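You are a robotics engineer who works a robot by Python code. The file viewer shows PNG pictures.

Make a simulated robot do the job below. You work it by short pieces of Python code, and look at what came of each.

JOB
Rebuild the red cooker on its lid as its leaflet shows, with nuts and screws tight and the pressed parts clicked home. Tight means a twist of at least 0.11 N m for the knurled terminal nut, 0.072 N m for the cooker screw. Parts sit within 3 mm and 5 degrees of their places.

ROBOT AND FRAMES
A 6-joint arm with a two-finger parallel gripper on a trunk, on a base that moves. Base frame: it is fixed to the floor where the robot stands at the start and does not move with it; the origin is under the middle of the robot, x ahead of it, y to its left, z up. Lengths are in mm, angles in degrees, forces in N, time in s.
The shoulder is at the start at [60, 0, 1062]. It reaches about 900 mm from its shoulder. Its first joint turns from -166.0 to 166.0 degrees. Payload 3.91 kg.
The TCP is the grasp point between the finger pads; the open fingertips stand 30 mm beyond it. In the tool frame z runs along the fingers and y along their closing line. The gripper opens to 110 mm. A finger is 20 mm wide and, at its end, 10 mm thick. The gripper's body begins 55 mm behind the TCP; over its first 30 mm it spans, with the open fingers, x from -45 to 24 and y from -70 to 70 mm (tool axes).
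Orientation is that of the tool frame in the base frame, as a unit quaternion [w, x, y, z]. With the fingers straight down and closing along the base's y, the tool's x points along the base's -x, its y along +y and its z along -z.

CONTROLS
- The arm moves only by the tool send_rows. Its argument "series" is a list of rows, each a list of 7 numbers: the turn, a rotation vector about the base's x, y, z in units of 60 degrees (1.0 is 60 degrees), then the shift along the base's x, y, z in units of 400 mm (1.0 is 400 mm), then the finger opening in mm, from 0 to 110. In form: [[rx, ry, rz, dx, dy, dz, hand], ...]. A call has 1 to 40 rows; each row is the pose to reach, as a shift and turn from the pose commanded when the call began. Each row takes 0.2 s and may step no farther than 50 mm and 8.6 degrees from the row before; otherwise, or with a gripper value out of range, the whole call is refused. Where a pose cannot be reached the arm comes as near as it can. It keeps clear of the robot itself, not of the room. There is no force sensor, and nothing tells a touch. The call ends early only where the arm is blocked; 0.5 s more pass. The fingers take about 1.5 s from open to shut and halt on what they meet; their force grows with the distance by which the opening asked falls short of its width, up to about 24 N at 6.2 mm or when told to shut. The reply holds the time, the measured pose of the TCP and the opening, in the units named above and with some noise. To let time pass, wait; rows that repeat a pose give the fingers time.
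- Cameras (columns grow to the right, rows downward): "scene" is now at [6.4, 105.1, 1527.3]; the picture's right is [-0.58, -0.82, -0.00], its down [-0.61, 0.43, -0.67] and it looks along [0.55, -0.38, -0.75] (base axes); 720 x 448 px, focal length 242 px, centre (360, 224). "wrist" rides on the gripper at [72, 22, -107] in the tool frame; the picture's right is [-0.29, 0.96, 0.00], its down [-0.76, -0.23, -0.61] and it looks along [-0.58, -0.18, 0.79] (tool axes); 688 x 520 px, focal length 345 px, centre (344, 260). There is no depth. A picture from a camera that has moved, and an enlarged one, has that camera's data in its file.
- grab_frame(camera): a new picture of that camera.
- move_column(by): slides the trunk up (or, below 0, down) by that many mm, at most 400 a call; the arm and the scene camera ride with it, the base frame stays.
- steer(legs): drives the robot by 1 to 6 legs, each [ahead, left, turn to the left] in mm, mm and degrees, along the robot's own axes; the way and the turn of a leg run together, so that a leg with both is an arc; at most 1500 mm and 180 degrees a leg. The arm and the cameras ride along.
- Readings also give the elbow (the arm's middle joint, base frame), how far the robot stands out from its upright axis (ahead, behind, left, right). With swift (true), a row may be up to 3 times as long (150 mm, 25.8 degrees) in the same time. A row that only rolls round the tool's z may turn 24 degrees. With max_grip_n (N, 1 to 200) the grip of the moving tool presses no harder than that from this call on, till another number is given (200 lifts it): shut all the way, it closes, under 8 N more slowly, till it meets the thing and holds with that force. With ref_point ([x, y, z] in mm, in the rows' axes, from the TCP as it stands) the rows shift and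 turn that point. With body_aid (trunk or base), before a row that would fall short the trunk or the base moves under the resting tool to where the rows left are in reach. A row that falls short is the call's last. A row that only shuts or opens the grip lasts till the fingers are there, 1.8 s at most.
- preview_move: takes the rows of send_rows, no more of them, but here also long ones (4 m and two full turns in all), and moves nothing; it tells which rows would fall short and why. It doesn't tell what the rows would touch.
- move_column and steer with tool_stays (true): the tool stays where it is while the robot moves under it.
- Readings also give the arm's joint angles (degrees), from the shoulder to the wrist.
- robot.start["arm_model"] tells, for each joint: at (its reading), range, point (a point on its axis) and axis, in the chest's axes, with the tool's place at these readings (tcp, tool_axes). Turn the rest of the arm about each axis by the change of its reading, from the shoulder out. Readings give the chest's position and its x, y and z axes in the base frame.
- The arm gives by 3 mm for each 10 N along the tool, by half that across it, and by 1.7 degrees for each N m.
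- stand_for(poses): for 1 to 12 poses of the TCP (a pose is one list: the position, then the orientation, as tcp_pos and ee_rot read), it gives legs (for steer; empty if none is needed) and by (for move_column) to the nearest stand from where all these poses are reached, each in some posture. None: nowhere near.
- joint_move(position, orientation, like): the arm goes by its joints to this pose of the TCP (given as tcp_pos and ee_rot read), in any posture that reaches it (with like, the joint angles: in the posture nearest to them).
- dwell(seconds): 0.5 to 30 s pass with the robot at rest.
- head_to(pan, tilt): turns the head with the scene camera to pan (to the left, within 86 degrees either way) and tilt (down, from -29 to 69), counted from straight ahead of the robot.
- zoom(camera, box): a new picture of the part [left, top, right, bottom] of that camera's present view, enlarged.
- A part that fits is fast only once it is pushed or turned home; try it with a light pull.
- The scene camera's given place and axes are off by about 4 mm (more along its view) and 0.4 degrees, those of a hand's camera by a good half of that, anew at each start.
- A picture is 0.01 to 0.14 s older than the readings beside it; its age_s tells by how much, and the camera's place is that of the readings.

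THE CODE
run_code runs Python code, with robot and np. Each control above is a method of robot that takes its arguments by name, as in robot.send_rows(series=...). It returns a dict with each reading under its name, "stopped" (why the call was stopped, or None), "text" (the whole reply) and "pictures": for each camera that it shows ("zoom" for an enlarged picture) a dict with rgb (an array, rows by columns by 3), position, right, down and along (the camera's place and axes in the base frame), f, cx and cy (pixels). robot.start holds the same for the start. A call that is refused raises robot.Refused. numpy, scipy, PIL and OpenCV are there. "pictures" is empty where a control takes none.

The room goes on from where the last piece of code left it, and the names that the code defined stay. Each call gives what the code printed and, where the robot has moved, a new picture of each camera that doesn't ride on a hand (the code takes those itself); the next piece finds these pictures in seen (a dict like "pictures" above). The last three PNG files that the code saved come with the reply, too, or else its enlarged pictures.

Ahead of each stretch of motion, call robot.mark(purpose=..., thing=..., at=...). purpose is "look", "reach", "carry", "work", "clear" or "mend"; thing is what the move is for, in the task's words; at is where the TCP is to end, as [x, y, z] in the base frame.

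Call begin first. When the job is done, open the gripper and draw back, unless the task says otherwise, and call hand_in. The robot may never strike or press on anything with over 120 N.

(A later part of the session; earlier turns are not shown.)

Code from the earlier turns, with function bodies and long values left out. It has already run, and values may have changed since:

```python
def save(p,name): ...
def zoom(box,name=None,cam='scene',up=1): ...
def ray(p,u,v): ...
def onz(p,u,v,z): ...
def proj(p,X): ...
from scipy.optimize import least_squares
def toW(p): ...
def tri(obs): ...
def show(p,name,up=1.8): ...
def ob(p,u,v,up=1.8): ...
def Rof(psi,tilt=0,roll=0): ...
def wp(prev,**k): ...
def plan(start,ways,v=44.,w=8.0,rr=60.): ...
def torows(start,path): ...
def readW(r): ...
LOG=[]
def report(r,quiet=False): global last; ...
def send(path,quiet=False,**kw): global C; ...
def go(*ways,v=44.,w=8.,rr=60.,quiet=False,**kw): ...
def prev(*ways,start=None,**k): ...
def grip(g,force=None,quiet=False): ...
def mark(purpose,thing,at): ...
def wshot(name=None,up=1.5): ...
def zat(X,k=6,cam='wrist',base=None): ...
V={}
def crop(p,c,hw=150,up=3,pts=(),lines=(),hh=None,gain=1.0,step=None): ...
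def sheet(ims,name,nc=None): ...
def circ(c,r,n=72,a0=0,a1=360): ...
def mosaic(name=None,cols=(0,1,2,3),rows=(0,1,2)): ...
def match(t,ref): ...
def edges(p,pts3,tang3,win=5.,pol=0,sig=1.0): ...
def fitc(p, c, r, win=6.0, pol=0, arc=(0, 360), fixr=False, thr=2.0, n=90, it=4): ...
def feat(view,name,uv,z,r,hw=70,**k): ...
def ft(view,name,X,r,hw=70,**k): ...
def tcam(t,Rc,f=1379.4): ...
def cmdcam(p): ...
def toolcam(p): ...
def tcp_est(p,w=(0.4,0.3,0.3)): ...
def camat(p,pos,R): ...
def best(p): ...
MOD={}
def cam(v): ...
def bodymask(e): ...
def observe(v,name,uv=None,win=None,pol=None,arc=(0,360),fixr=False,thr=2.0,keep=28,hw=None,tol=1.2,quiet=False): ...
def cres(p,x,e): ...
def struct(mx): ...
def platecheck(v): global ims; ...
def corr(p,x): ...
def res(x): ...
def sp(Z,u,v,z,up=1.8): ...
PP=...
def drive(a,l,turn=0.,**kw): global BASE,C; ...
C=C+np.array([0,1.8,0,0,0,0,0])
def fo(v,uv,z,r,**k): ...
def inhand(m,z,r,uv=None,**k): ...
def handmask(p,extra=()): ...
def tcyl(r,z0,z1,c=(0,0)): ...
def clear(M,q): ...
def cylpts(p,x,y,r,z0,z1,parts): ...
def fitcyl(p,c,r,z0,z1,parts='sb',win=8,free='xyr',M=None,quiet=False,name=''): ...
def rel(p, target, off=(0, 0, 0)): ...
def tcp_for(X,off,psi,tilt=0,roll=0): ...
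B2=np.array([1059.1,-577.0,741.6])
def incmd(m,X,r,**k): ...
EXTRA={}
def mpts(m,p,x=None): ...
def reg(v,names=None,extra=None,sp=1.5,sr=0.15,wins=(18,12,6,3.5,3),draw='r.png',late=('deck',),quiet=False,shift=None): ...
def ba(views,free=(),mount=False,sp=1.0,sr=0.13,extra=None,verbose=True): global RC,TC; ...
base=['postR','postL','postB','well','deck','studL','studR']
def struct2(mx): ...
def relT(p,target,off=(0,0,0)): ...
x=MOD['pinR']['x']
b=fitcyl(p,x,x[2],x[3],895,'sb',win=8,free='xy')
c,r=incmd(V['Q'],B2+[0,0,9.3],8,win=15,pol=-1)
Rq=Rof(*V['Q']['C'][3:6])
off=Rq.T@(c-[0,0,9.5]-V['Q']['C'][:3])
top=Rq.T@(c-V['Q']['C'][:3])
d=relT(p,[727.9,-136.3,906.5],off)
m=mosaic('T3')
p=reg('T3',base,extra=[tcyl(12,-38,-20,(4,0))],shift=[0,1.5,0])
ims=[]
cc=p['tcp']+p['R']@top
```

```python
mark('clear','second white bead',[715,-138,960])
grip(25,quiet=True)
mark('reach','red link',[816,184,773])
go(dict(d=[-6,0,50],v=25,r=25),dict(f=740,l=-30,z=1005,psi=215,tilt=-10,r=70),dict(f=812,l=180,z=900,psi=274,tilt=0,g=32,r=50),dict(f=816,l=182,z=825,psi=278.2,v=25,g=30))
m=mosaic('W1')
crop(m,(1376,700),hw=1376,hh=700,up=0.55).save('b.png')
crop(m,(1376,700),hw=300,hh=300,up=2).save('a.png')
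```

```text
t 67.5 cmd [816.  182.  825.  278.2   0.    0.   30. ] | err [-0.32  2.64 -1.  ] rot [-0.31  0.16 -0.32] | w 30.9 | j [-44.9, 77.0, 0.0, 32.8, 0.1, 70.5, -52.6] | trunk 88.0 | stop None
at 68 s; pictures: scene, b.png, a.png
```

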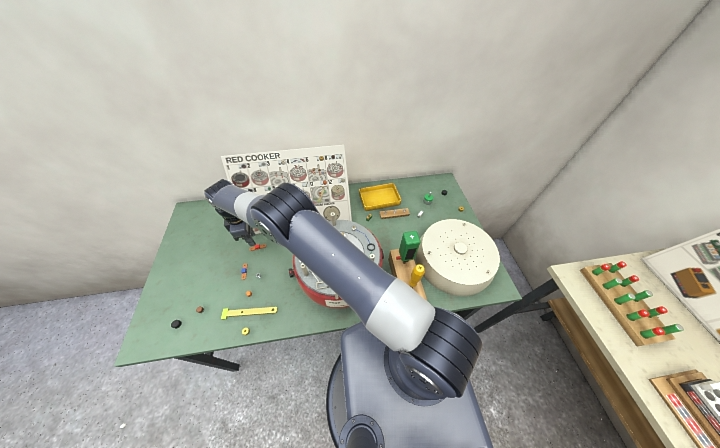

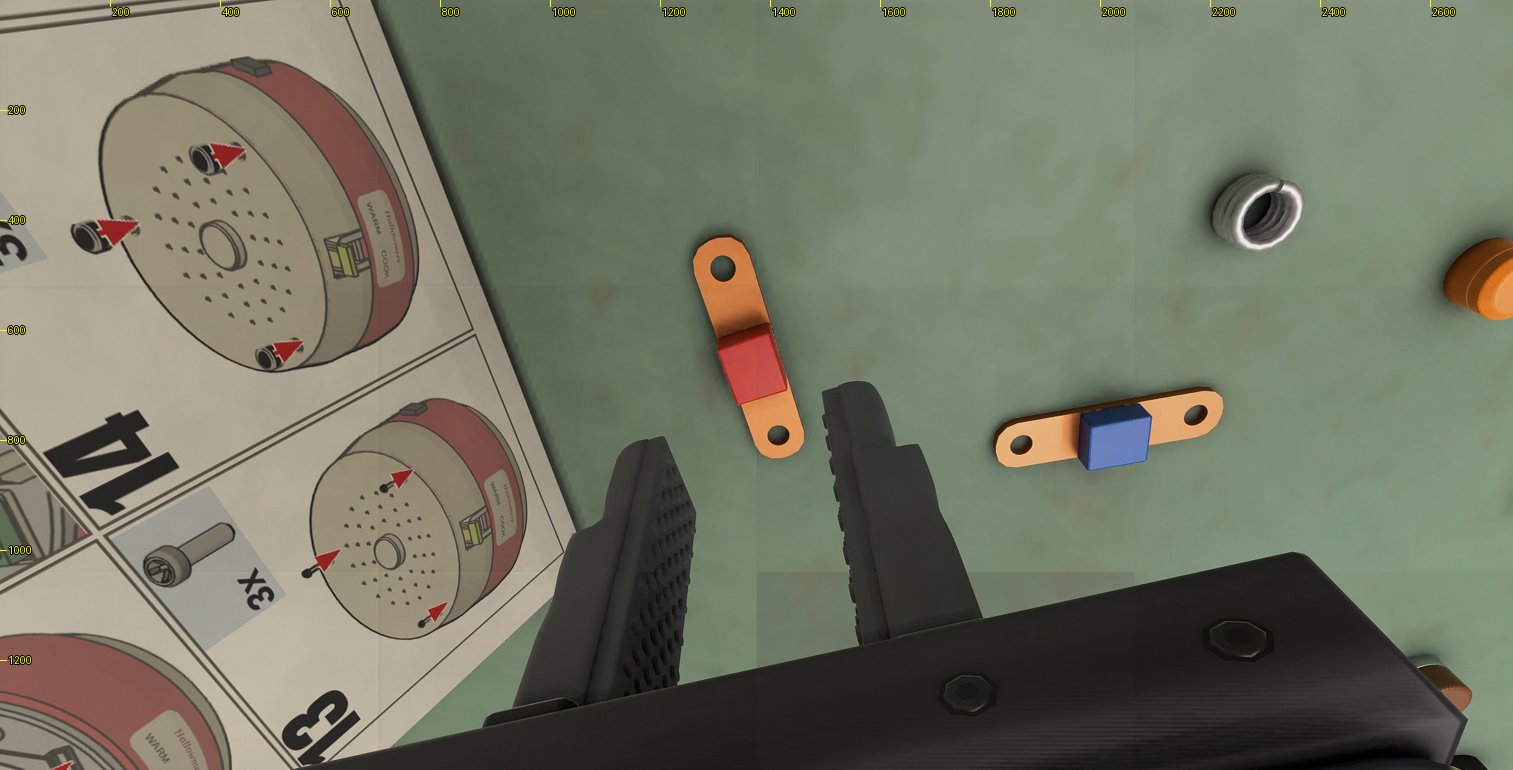

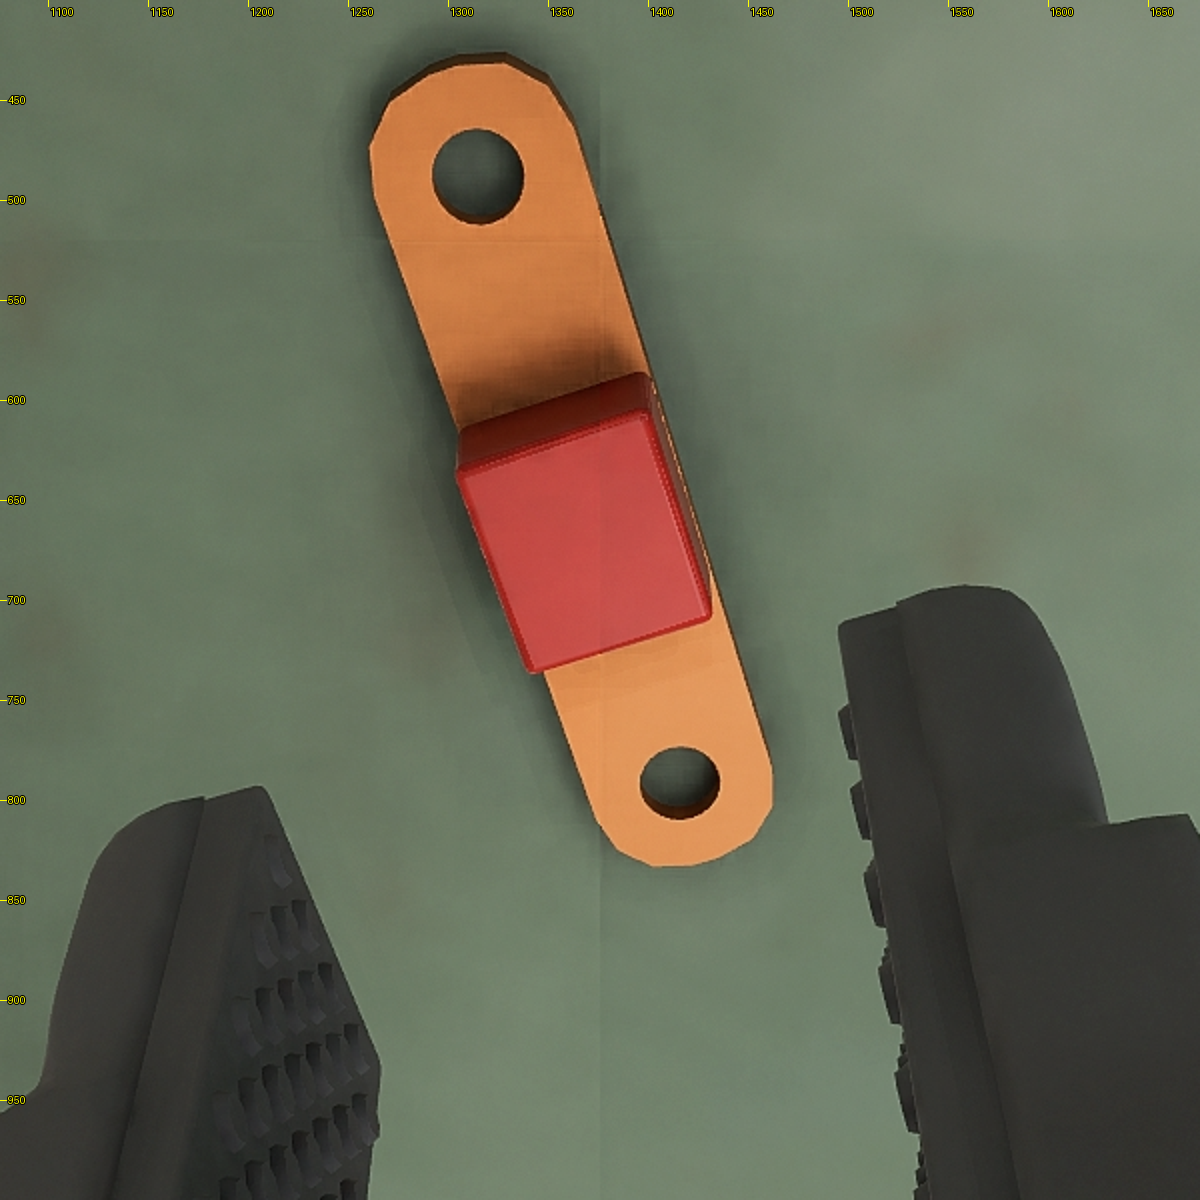

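```python
LL=[l for l in LOG if l[5]>34]
eT=np.array([Rof(*l[0][3:6]).T@l[2] for l in LL]); eP=np.array([l[1]-l[0][:3] for l in LL])
print(len(LL),eT.mean(0),eT.std(0),eP.mean(0),eP.std(0))
ims=[]
o1=fo('W1',(1315,488),743.4,3,pol=1); o2=fo('W1',(1416,791),743.4,3,pol=1)
o3=fo('W1',(1857,808),743.4,3,pol=1); o4=fo('W1',(2174,753),743.4,3,pol=1)
print(tri([o1,fo('M',(2522,617),743.4,3,pol=1)]),tri([o2,fo('M',(2718,557),743.4,3,pol=1)]))
print(tri([o3,fo('C',(2026,310),743.4,3,pol=1)]),tri([o4,fo('C',(2063,578),743.4,3,pol=1)]))
p=cam('W1')
for z in (750,752,754):
    cs=np.array([onz(p,u,v,z) for u,v in ((1304.5,636),(1400.5,604),(1432,709),(1341,737))]); print(z,cs.mean(0),np.linalg.norm(cs-np.roll(cs,1,0),axis=1))
a,b=onz(*o1,743.4),onz(*o2,743.4); print((a+b)/2,np.linalg.norm(a-b),np.degrees(np.arctan2(*(a-b)[1::-1])),p['tcp']-C[:3])
sheet(ims,'a.png',4)
```

```text
17 [-0.23  0.19  0.29] [0.07 0.1  0.06] [ 0.37  1.28 -0.58] [0.89 1.29 1.19]
W1 [819.34 160.54 743.4 ] r 3.06 rms 0.02
W1 [812.34 206.73 743.4 ] r 3.06 rms 0.02
W1 [745.6  220.52 743.4 ] r 3.06 rms 0.01
W1 [698.96 218.91 743.4 ] r 3.05 rms 0.00
M [820.59 161.1  743.4 ] r 3.03 rms 0.01
M [813.68 207.31 743.4 ] r 3.03 rms 0.01
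(array([819.39, 159.81, 745.41]), array([0.29, 0.29])) (array([812.34, 205.25, 745.99]), array([0.2, 0.2]))
C [744.68 220.8  743.4 ] r 3.06 rms 0.01
C [697.86 219.33 743.4 ] r 3.06 rms 0.00
(array([745.05, 220.76, 743.17]), array([0.45, 0.45])) (array([698.16, 219.29, 742.99]), array([0.49, 0.49]))
750 [815.86 184.27 750.  ] [15.62 13.81 15.74 13.62]
752 [815.73 183.46 752.  ] [15.45 13.66 15.57 13.47]
754 [815.6  182.65 754.  ] [15.28 13.51 15.4  13.32]
[815.84 183.65 743.4 ] 46.724933396300955 -81.38310514773897 [-0.69  1.86 -0.18]
at 68 s; pictures: a.png
```

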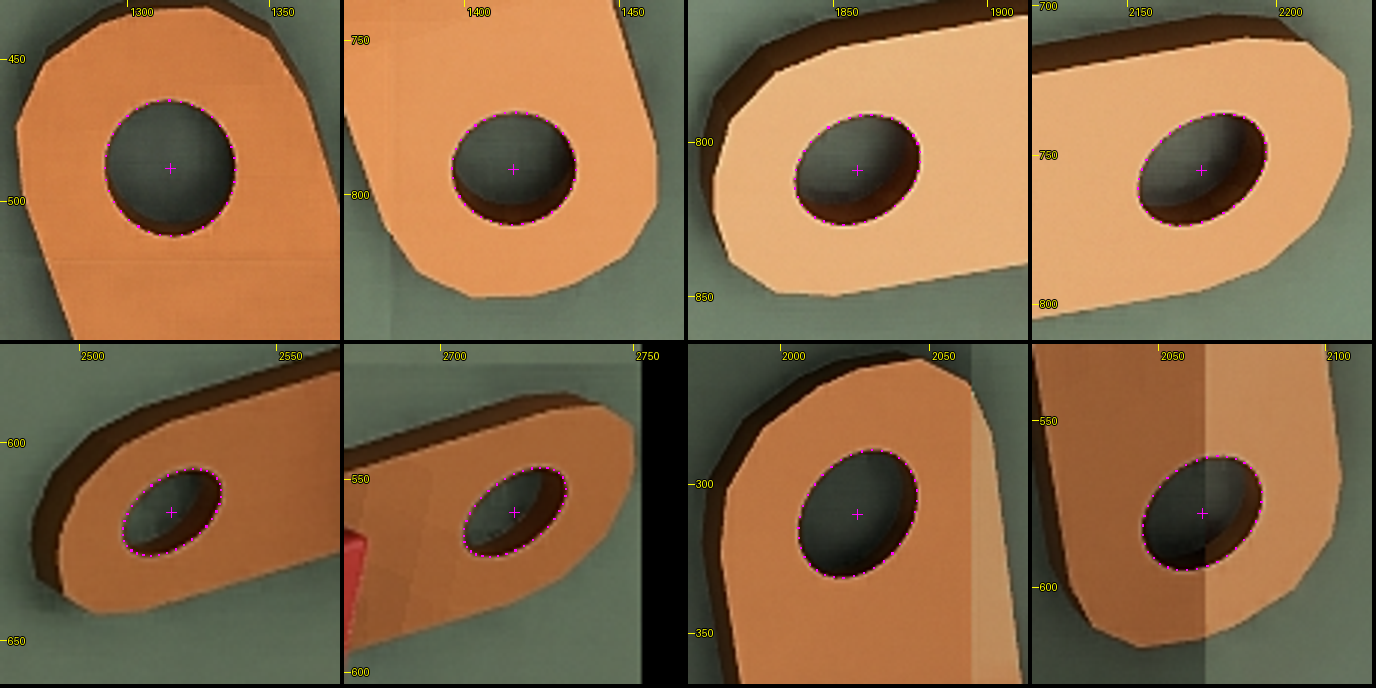

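```python
err=p['tcp']-C[:3]
C=C+np.array([0,1.4,0,-0.25,0.17,-0.21,0]); err=err-[0,1.4,0]
t=np.array([815.84,183.65,773.4])-err*0.7
go(dict(p=t+[0,0,20],psi=278.6,tilt=0,roll=0,g=26,r=10),dict(p=t,v=10,g=25),v=18)
m=mosaic('P',cols=(1,2),rows=(1,)); ims=[]
def linkpose(m,z=-29.6):
    q=toolcam(m); out=[]
    for s in(1,-1):
        c,r,rms,e=fitc(q,np.array([23.3*s,0,z]),3.05,win=22,pol=1,it=6); out.append(c); print('hole',c,'r %.2f rms %.2f n %d'%(r,rms,len(e)))
        ims.append(crop(q,c,hw=70,up=170/70,lines=[(circ(c,r,36),0)],step=50))
    return out
a,b=linkpose(m); print((a+b)/2,np.linalg.norm(a-b),np.degrees(np.arctan2(*(a-b)[1::-1])))
ims.append(crop(m,(1376,800),hw=250,up=0.68)); sheet(ims,'a.png',4)
```

```text
t 69.2 cmd [816.32 183.33 773.53 278.6    0.     0.    25.  ] | err [ 0.62  0.15 -0.63] rot [-0.2   0.1   0.01] | w 24.5 | j [-44.8, 82.2, 0.0, 31.4, -0.1, 66.5, -53.6] | trunk 88.0 | stop None
hole [ 22.02   0.24 -29.6 ] r 3.08 rms 0.04 n 90
hole [-24.85   0.45 -29.6 ] r 3.07 rms 0.03 n 90
[ -1.42   0.35 -29.6 ] 46.869975153004766 -0.2562237028142006
at 69 s; pictures: scene, a.png
```

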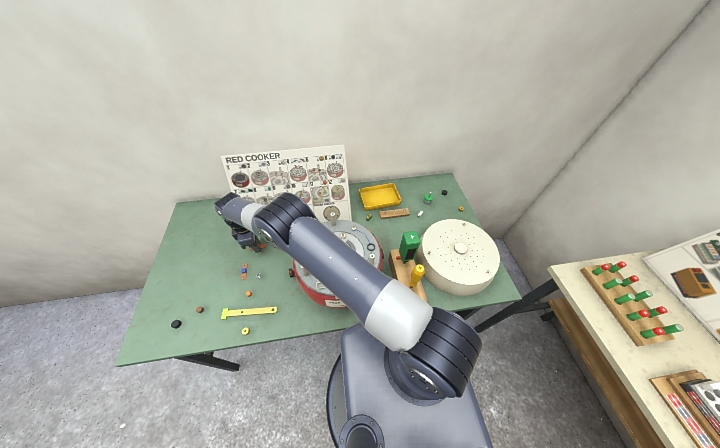

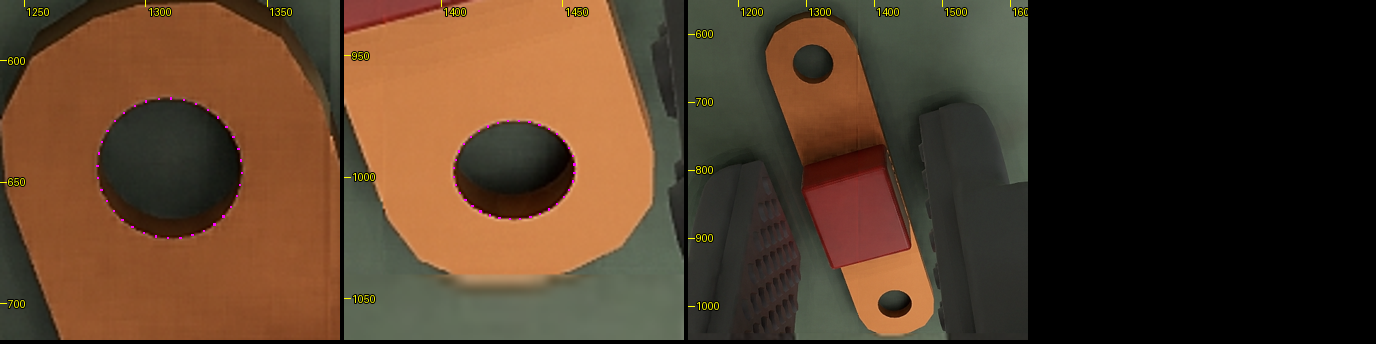

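```python
grip(5)
m=mosaic('Q',cols=(1,2),rows=(1,)); ims=[]
a,b=linkpose(m,-29.0); print((a+b)/2,np.linalg.norm(a-b),np.degrees(np.arctan2(*(a-b)[1::-1])))
ims.append(crop(m,(1376,800),hw=250,up=0.68))
if 11<last['gripper_width']<15:
    pl=np.array([727.0,-92.5]); sl=MOD['studL']['x'][:2]; mid=(pl+sl)/2; ang=np.degrees(np.arctan2(*(pl-sl)[::-1]))%360
    mark('carry','red link',[mid[0],mid[1],921])
    go(dict(z=860,v=28,r=40),dict(f=775,l=60,z=1000,psi=255,r=70),dict(f=mid[0]-0.5,l=mid[1]-0.8,z=995,psi=ang,r=25),dict(z=962,v=20))
    m=mosaic('R3'); LK=[np.array([[x,y,z] for x in(-31,31) for y in(-7.5,7.5) for z in(-32,-20)])]
    p=reg('R3',base,extra=LK)
    a,b=linkpose(m,-29.0); print((a+b)/2,np.linalg.norm(a-b),np.degrees(np.arctan2(*(a-b)[1::-1])))
sheet(ims,'a.png',4)
```

```text
t 70.0 cmd [816.32 183.33 773.53 278.6    0.     0.     5.  ] | err [-0.49 -0.08 -0.73] rot [-0.05  0.15  0.17] | w 13.1 | j [-44.8, 81.9, 0.0, 32.0, 0.1, 66.1, -53.7] | trunk 88.0 | stop None
hole [ 22.13  -0.   -29.  ] r 3.06 rms 0.02 n 90
hole [-24.39  -0.63 -29.  ] r 3.57 rms 0.77 n 46
[ -1.13  -0.32 -29.  ] 46.5248891038817 0.7810830188318586
t 73.2 cmd [738.52 -72.68 962.   239.75   0.     0.     5.  ] | err [ 0.37 -2.35 -2.1 ] rot [-0.16  0.17  0.24] | w 13.1 | j [-27.9, 33.5, 0.0, 91.3, -0.1, 55.5, -31.7] | trunk 88.0 | stop None
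R3 tcp [737.92 -74.58 960.84] true-cmd [-0.6  -1.91 -1.16] rot [-0.24  0.14  0.23] sd [0.17 0.08 0.12] | postB 30/30 0.2 well 66/66 0.2 deck 53/53 0.2 studR 60/60 0.2
hole [ 22.14  -0.02 -29.  ] r 3.09 rms 0.10 n 46
hole [-24.33  -0.62 -29.  ] r 3.56 rms 0.70 n 35
[ -1.09  -0.32 -29.  ] 46.48270082085437 0.7364538287672334
at 73 s; pictures: scene, r.png, a.png
```

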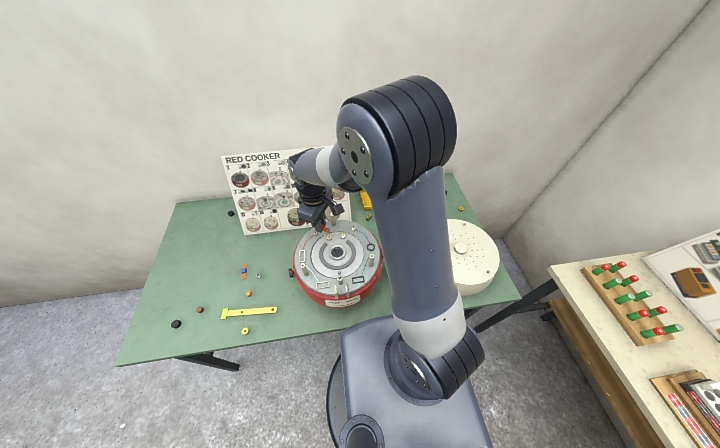

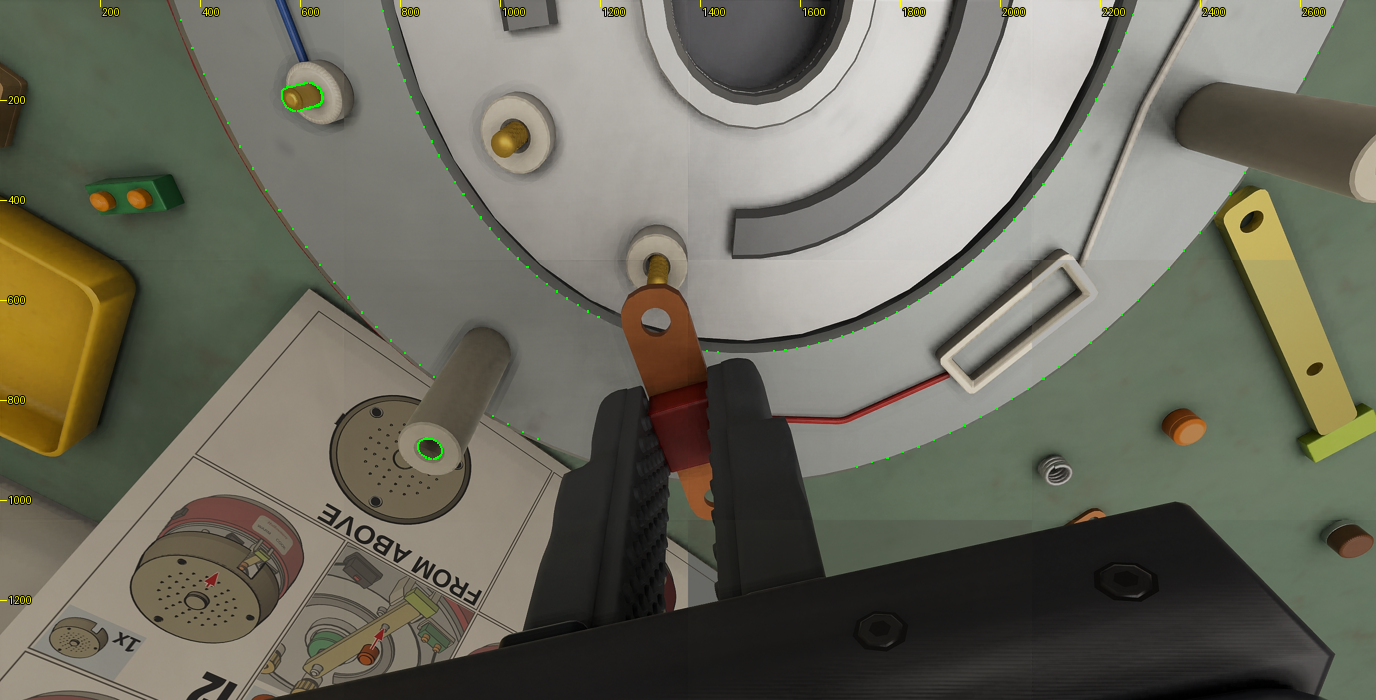

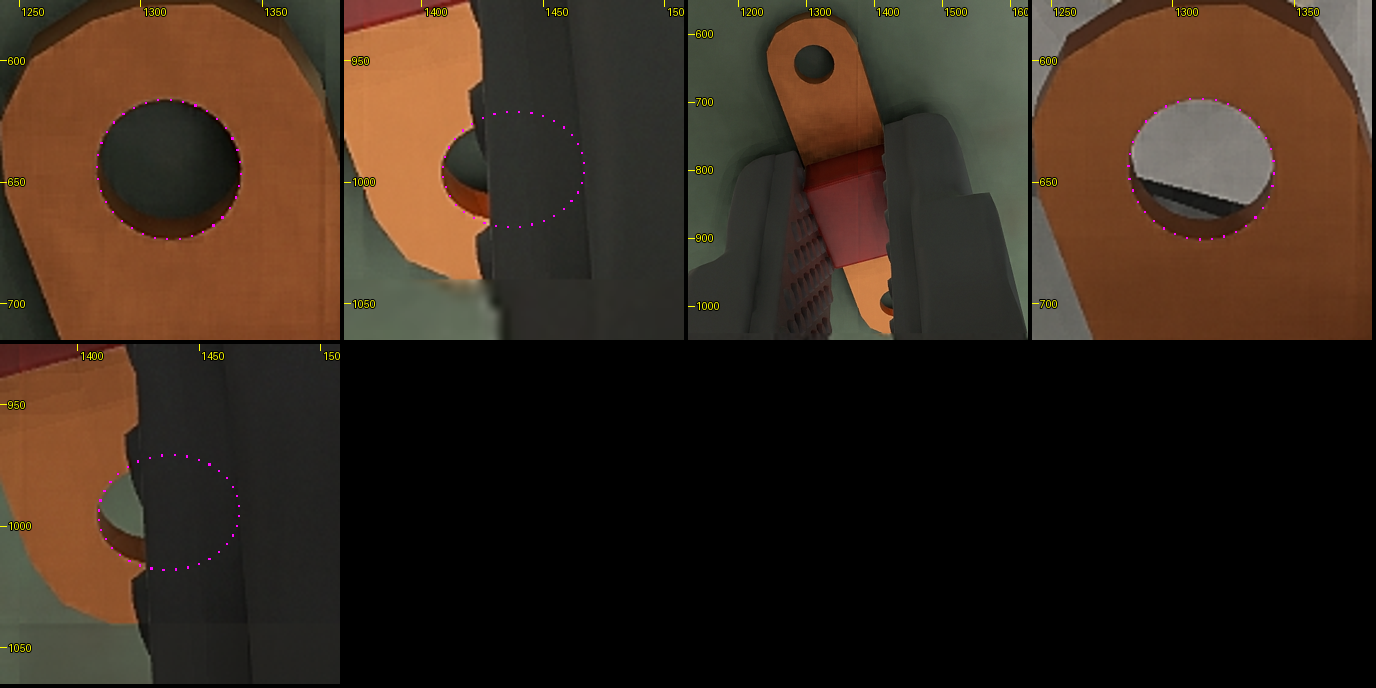

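```python
def fitrigid(p,fn,x0,M=None,wins=(10,6,3.5,3),prior=None,name='',hw=None,pol=0,thr=2):
    # fn(x)-> (points,tangents); edge fit of a parametrised outline
    x=np.array(x0,float)
    for win in wins:
        X,T=fn(x); ok=clear(M if M is not None else np.zeros(p['rgb'].shape[:2],np.uint8),proj(p,X))
        e,nn,st=edges(p,X,T,win,pol); ok&=st>thr
        def res(y):
            r=((proj(p,fn(y)[0])-e)*nn).sum(1)[ok]
            return r if prior is None else np.r_[r,(y-np.array(x0))/np.array(prior)]
        s=least_squares(res,x,loss='cauchy',f_scale=max(0.7,win/5)); x=s.x
    r=s.fun[:ok.sum()]; print(name,x,'inl %d/%d med %.2f'%((np.abs(r)<1.5).sum(),ok.sum(),np.median(np.abs(r))))
    Q=proj(p,fn(x)[0][ok]); hw=hw or int(np.ptp(Q,axis=0).max()/2*1.1+20)
    ims.append(crop(p,(Q.min(0)+Q.max(0))/2,hw=hw,up=340/hw,lines=[(fn(x)[0][ok],0)],step=50 if hw<200 else 200))
    return x
def rot2(a): a=np.radians(a); return np.array([[np.cos(a),-np.sin(a)],[np.sin(a),np.cos(a)]])
def cpts(c,r,n=40):
    a=np.linspace(0,2*np.pi,n,endpoint=False); return np.array(c,float)+r*np.stack([np.cos(a),np.sin(a),0*a],1),np.stack([np.sin(a),-np.cos(a),0*a],1)
def cat(*L): return np.vstack([l[0] for l in L]),np.vstack([l[1] for l in L])
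def pins(x): return [x[:2]+rot2(x[2])@np.array([55.9,s*21.95]) for s in(1,-1)]
def platefit(v,x0,z0=890.5,which=(0,1)):
    p=cam(v)
    def fn(x): return cat(cpts([x[0],x[1],889.4],19.92,60),*[cylpts(p,*pins(x)[i],2.47,z0,904.2,'st') for i in which])
    x=fitrigid(p,fn,x0,handmask(V[v],EXTRA.get(v,())),prior=[2,2,2],name='plate'); print(pins(x)); return x
ims=[]
PL=platefit('R3',[671.8,-114.9,0.3])
sheet(ims,'a.png',2)
def linkgoal(p,pin,stud,na,nb,zb):
    A=p['tcp']+p['R']@np.array(na); B=p['tcp']+p['R']@np.array(nb)
    dpsi=(np.degrees(np.arctan2(*(pin-stud)[::-1])-np.arctan2(*(A-B)[1::-1]))+180)%360-180
    u=(pin-stud)/np.linalg.norm(pin-stud); slack=np.linalg.norm(pin-stud)-46.65
    mid=pin-u*(46.65/2+0.38*slack)
    d=np.r_[mid-(A+B)[:2]/2,zb-(A[2]+B[2])/2]; print('slack %.2f d'%slack,d,'dpsi %.2f'%dpsi,'pin err',pin-A[:2],'stud err',stud-B[:2]); return d,dpsi
na,nb=(22.14,0,31.2),(-24.5,0,31.2)
d,dpsi=linkgoal(p,pins(PL)[0],MOD['studL']['x'][:2],na,nb,909)
```

```text
plate [ 672.58 -115.07   -0.2 ] inl 75/76 med 0.26
[array([728.55, -93.31]), array([ 728.4 , -137.21])]
slack 1.05 d [  1.3    1.3  -20.63] dpsi 1.88 pin err [1.78 0.57] stud err [0.95 2.25]
at 73 s; pictures: a.png
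```

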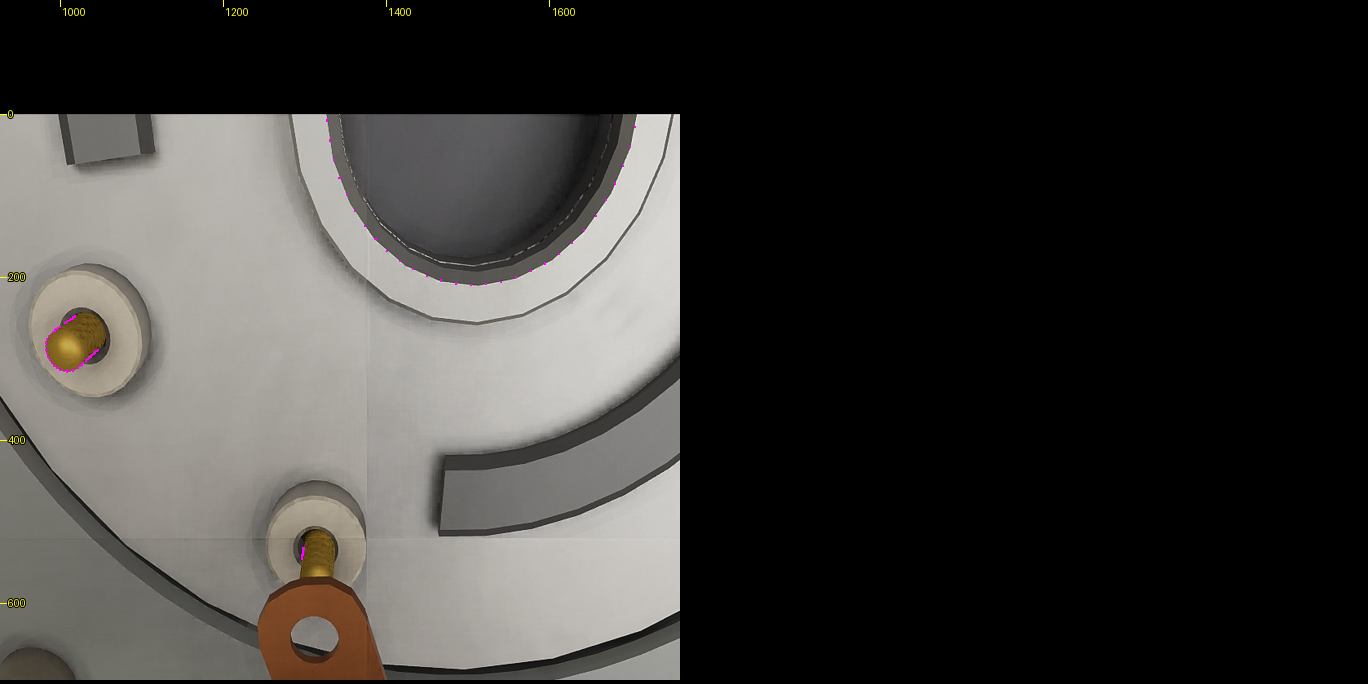

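```python
pL=pins(PL)[0]; NOML=np.array([727.69,-91.54]); NOMR=np.array([728.35,-135.44])
d=relT(p,[pL[0],pL[1]+0.2,909],na); print(d)
go(dict(d=d*[0.9,0.8,1]),v=10)
m=mosaic('S3'); p=reg('S3',base,extra=LK); ims=[]
PL=platefit('S3',PL); pL=pins(PL)[0]
print(relT(p,[pL[0],pL[1],906.5],na)); linkgoal(p,NOML,MOD['studL']['x'][:2],na,nb,906.5)
ims.append(crop(m,(1330,640),hw=113,up=6)); sheet(ims,'a.png',2)
```

```text
[  1.78   0.77 -20.74]
t 74.3 cmd [740.13 -72.06 941.26 239.75   0.     0.     5.  ] | err [0.44 0.14 0.74] rot [-0.16  0.17  0.24] | w 13.1 | j [-28.0, 35.8, 0.0, 91.5, -0.1, 52.9, -31.6] | trunk 88.0 | stop None
S3 tcp [739.63 -72.24 941.66] true-cmd [-0.5  -0.18  0.4 ] rot [-0.26  0.21  0.25] sd [0.15 0.06 0.12] | postB 30/30 0.3 well 62/62 0.2 deck 51/51 0.2 studR 60/60 0.2
plate [ 672.59 -115.07   -0.22] inl 69/69 med 0.22
[array([728.57, -93.34]), array([ 728.4 , -137.24])]
[ 0.12 -1.78 -4.08]
slack -0.08 d [-0.73 -0.03 -3.95] dpsi -0.11 pin err [-0.76  0.01] stud err [-0.71 -0.09]
at 74 s; pictures: scene, r.png
```

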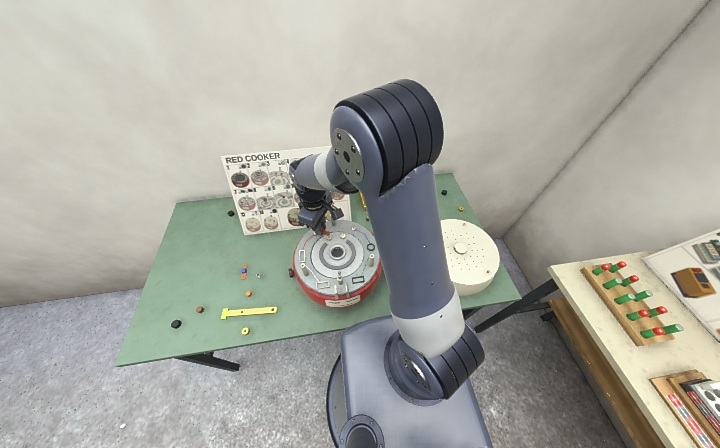

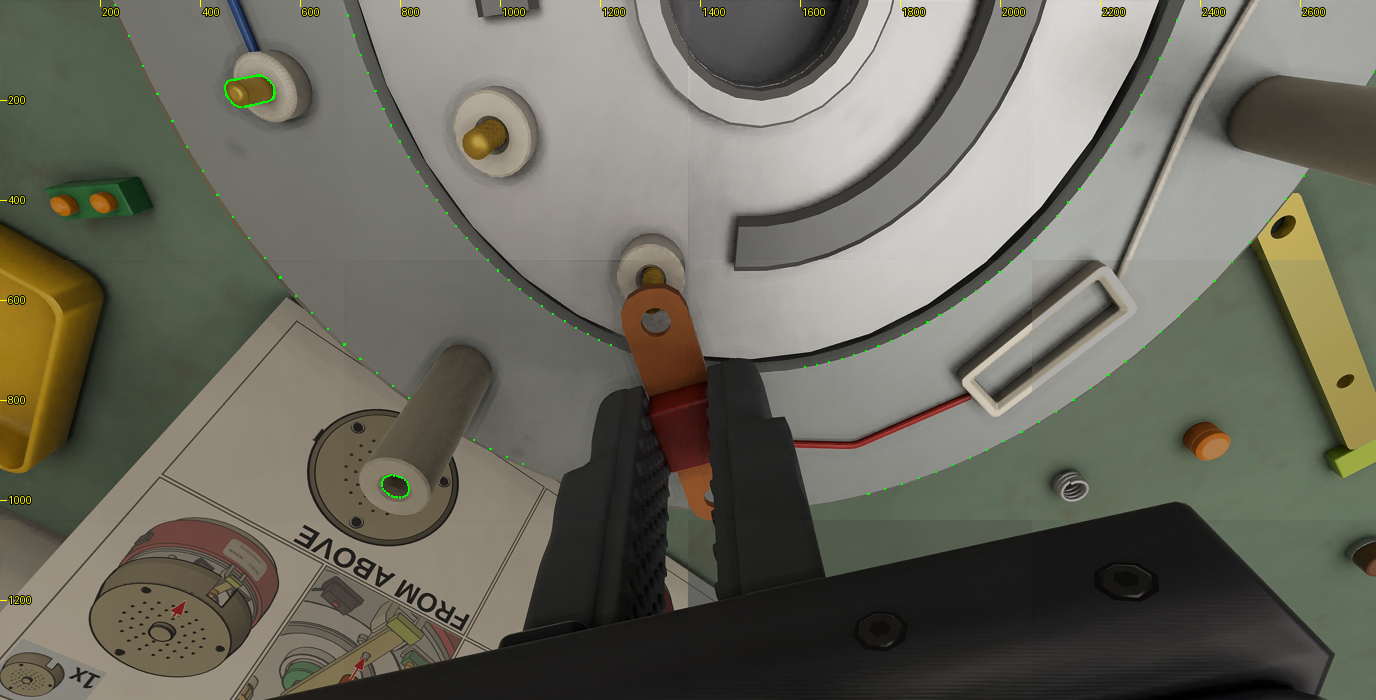

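```python
go(dict(d=[-0.1,-1.1,-2.5],r=1),dict(d=[0,0,-5.2]),v=3.5)
m=mosaic('T4'); p=reg('T4',base,extra=LK); ims=[]
PL=platefit('T4',PL,which=(1,)); pL=pins(PL)[0]
print(relT(p,[pL[0],pL[1],906.5],na)); linkgoal(p,NOML,MOD['studL']['x'][:2],na,nb,889.4)
q=toolcam(m); print(fitc(q,np.array([22.14,0,-29]),3.05,win=5,fixr=True)[:3])
ims.append(crop(m,(1330,640),hw=113,up=3)); sheet(ims,'a.png',2)
```

```text
t 75.4 cmd [740.03 -73.16 933.56 239.75   0.     0.     5.  ] | err [-0.26  1.27  0.84] rot [-0.16  0.17  0.24] | w 13.1 | j [-27.9, 36.5, 0.0, 92.1, -0.1, 51.6, -31.7] | trunk 88.0 | stop None
T4 tcp [739.24 -73.32 934.02] true-cmd [-0.79 -0.16  0.46] rot [-0.22  0.13  0.24] sd [0.14 0.06 0.11] | postB 29/29 0.2 well 63/63 0.2 deck 48/48 0.2 studR 60/60 0.2
plate [ 672.58 -115.08   -0.21] inl 69/69 med 0.25
[array([728.56, -93.33]), array([ 728.4 , -137.23])]
[ 0.46 -0.72  3.58]
slack -0.08 d [ -0.38   1.03 -13.41] dpsi -0.11 pin err [-0.41  1.08] stud err [-0.37  0.97]
(array([ 22.12,  -0.02, -29.  ]), np.float64(3.05), 0.36766091103210935)
at 75 s; pictures: scene, r.png, a.png
```

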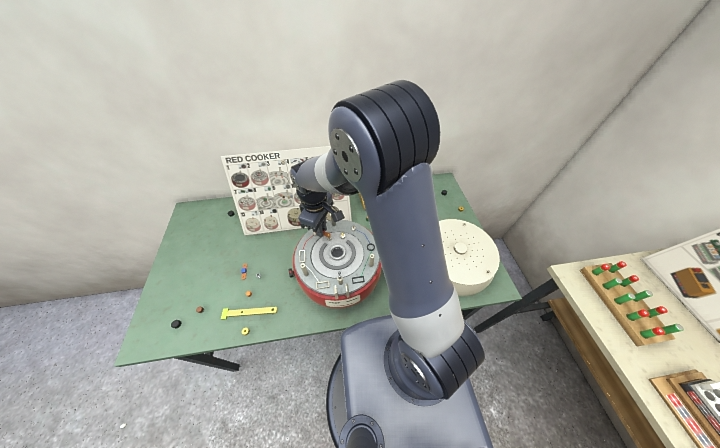

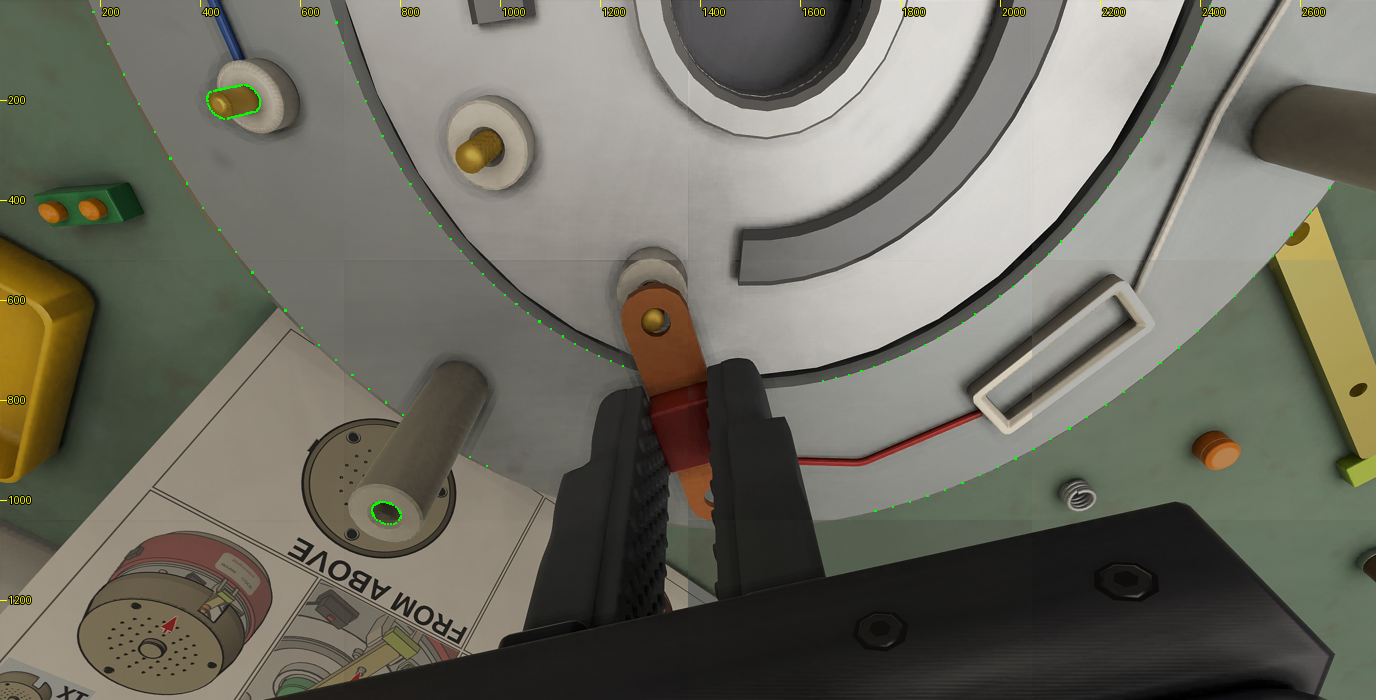

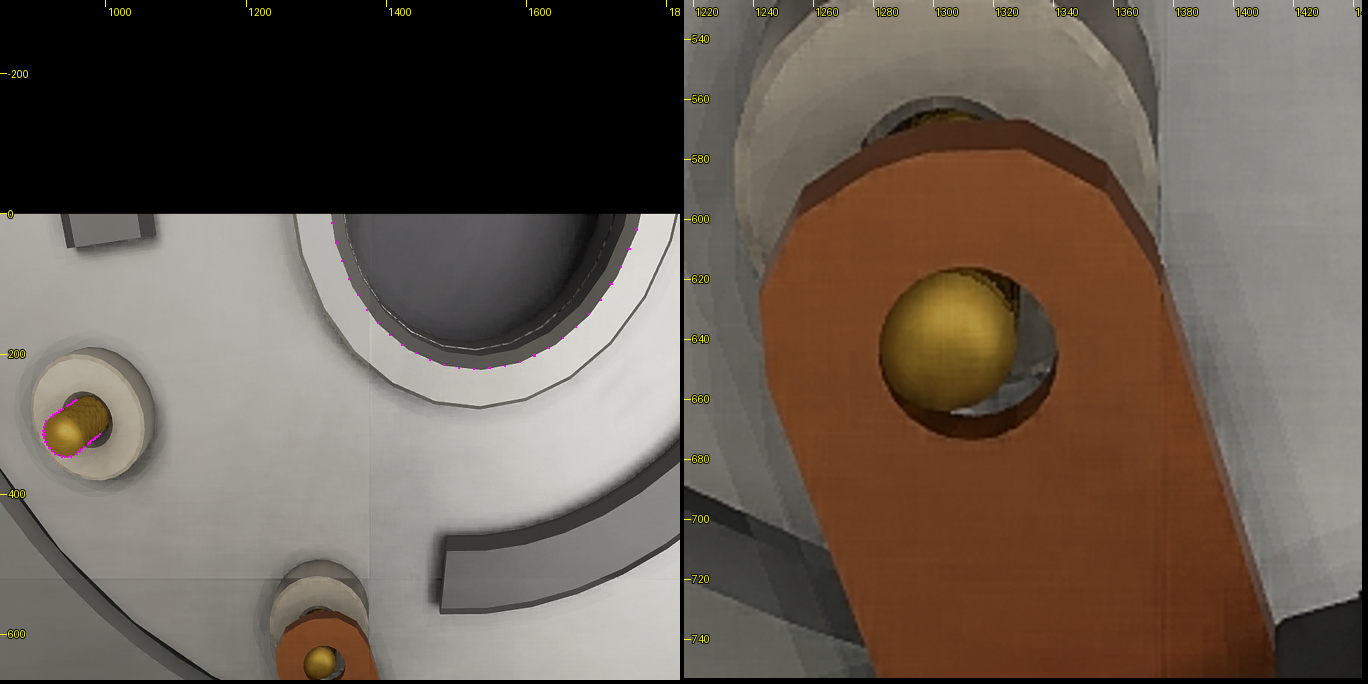

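```python
go(dict(d=[-0.4,1.4,-0.8],r=0.5,v=2),dict(d=[0,0,-6.5]),v=3.5)
m=mosaic('T5'); p=reg('T5',base,extra=LK); ims=[]
PL=platefit('T5',PL,which=(1,)); pL=pins(PL)[0]
d,_=linkgoal(p,NOML,MOD['studL']['x'][:2],na,nb,889.4)
q=toolcam(m); print(fitc(q,np.array([22.14,0,-29]),3.05,win=5,fixr=True)[:3])
ims=[crop(m,(1330,640),hw=113,up=3),crop(m,(1410,990),hw=113,up=3)]; sheet(ims,'a.png',2)
```

```text
t 76.7 cmd [739.63 -71.76 926.26 239.75   0.     0.     5.  ] | err [ 0.1  -1.38 -0.26] rot [-0.16  0.17  0.24] | w 13.1 | j [-28.0, 37.5, 0.0, 92.2, -0.1, 50.5, -31.6] | trunk 88.0 | stop None
T5 tcp [739.33 -72.35 926.12] true-cmd [-0.3  -0.59 -0.13] rot [-0.23  0.18  0.25] sd [0.14 0.05 0.11] | postB 30/30 0.2 well 62/62 0.2 deck 44/44 0.3 studR 60/60 0.2
plate [ 672.29 -114.7     0.2 ] inl 68/71 med 0.26
[array([728.12, -92.55]), array([ 728.27, -136.45])]
slack -0.08 d [-0.45  0.06 -5.52] dpsi -0.11 pin err [-0.48  0.11] stud err [-0.44  0.  ]
(array([ 22.16,  -0.02, -29.  ]), np.float64(3.05), 0.40552071627961034)
at 77 s; pictures: scene, r.png, a.png
```

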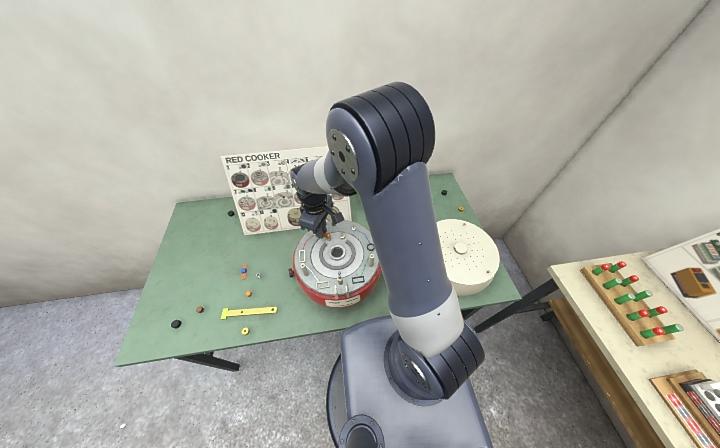

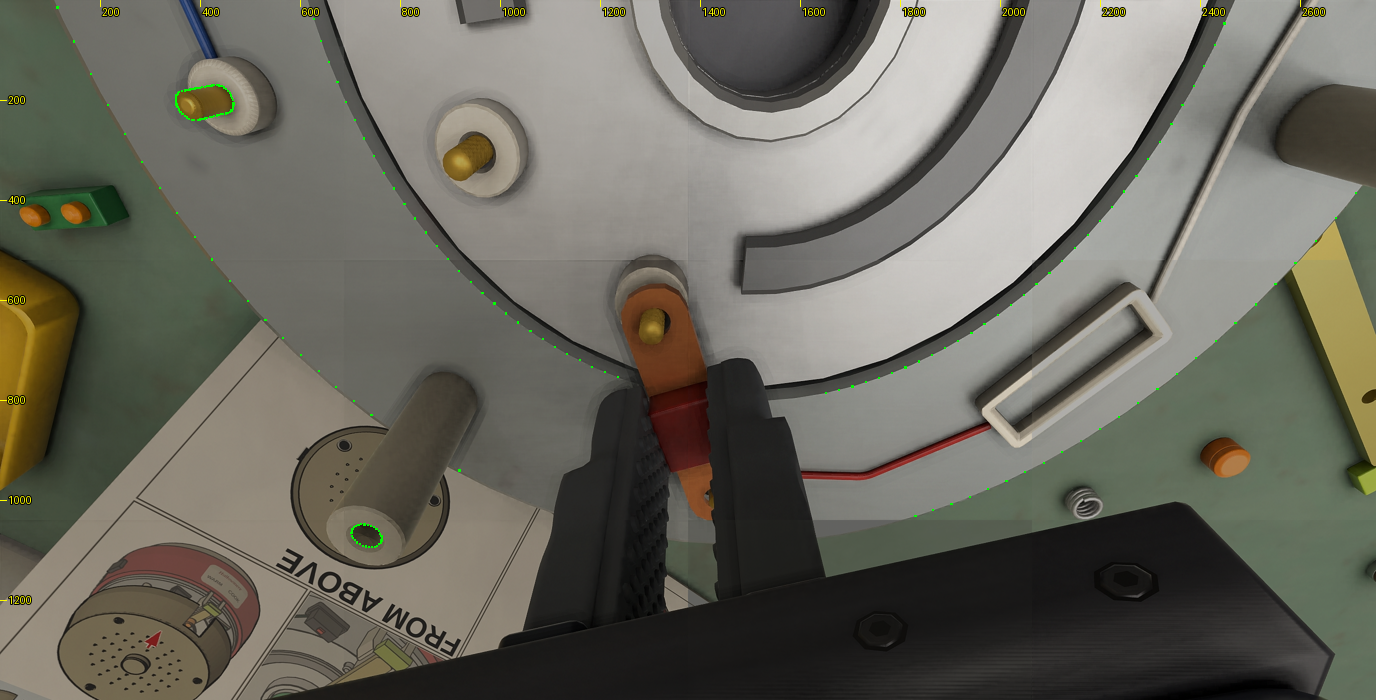

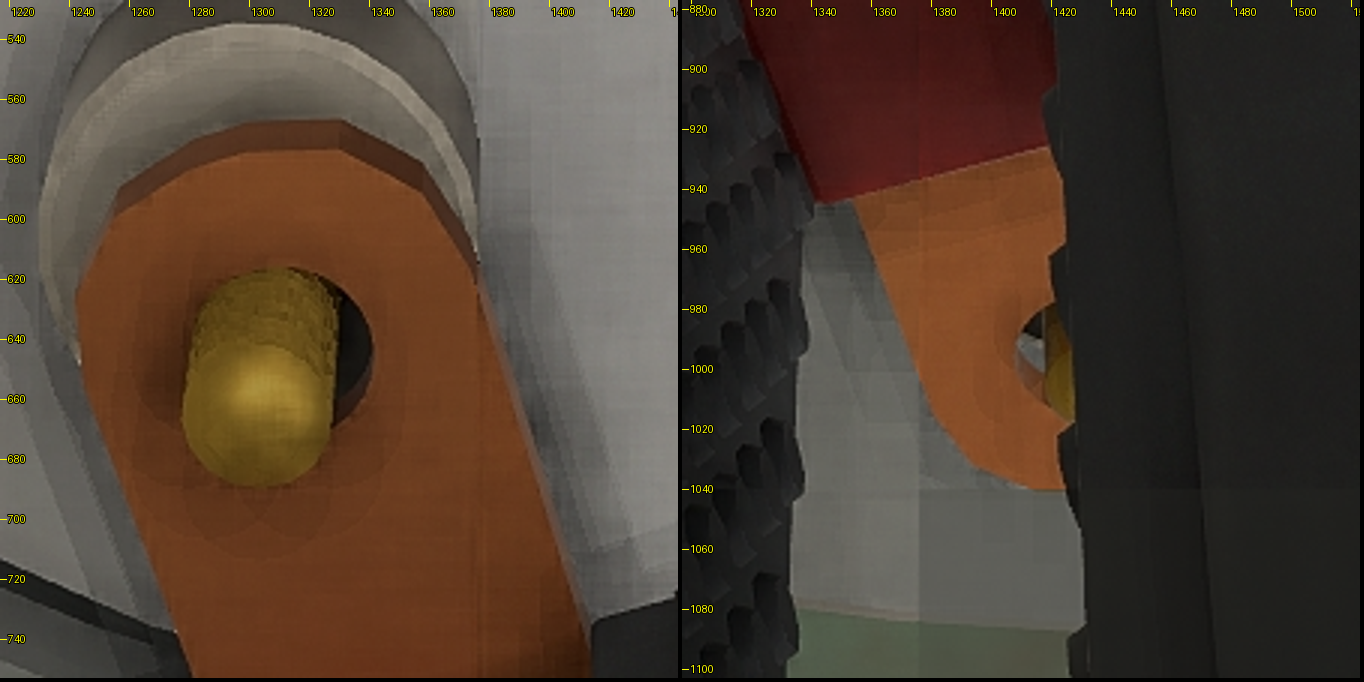

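```python
go(dict(d=[-0.4,0.7,-5.3]),v=3.5)
m=mosaic('T6'); p=reg('T6',base,extra=LK,draw=None); ims=[]
PL=platefit('T6',PL,z0=893,which=(1,))
d,_=linkgoal(p,NOML,MOD['studL']['x'][:2],na,nb,889.4)
ims=[crop(m,(1360,800),hw=300,up=1.1)]
if d[2]>-1.2:
    mark('clear','red link',[739,-72,970])
    grip(24,quiet=True)
    mark('reach','blue link',[722,220,773])
    go(dict(d=[0,0,55],v=25,r=25),dict(f=725,l=50,z=1000,psi=220,r=60),dict(f=722,l=215,z=900,psi=185,g=30,r=50),dict(f=722,l=219,z=815,psi=182,v=25,g=28))
    m=mosaic('W2',cols=(1,2),rows=(0,1))
    p=cam('W2'); ims2=ims; ims=[]
    o1=fo('W2',proj(p,[698.6,219.2,743.6]),743.6,3.05,pol=1,win=20); o2=fo('W2',proj(p,[745.3,220.7,743.6]),743.6,3.05,pol=1,win=20)
    a,b=onz(*o1,743.6),onz(*o2,743.6); print((a+b)/2,np.linalg.norm(a-b),np.degrees(np.arctan2(*(a-b)[1::-1])),p['tcp']-C[:3])
    ims=ims2+[crop(m,(1376,700),hw=300,up=1.1)]
sheet(ims,'a.png',2)
```

```text
t 77.9 cmd [739.23 -71.06 920.96 239.75   0.     0.     5.  ] | err [-0.32  0.42  2.04] rot [-0.16  0.17  0.24] | w 13.1 | j [-28.2, 37.9, 0.0, 92.3, -0.1, 50.0, -31.5] | trunk 88.0 | stop None
T6 tcp [739.13 -71.45 922.55] true-cmd [-0.09 -0.38  1.59] rot [-0.23  0.14  0.25] sd [0.13 0.04 0.11] | postB 30/30 0.2 well 62/62 0.2 deck 45/46 0.2 studR 60/60 0.3
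plate [ 672.63 -114.29    0.57] inl 69/70 med 0.21
[array([728.31, -91.79]), array([ 728.75, -135.69])]
slack -0.08 d [-0.27 -0.84 -1.94] dpsi -0.11 pin err [-0.3  -0.79] stud err [-0.26 -0.9 ]
at 78 s; pictures: scene, a.png
```

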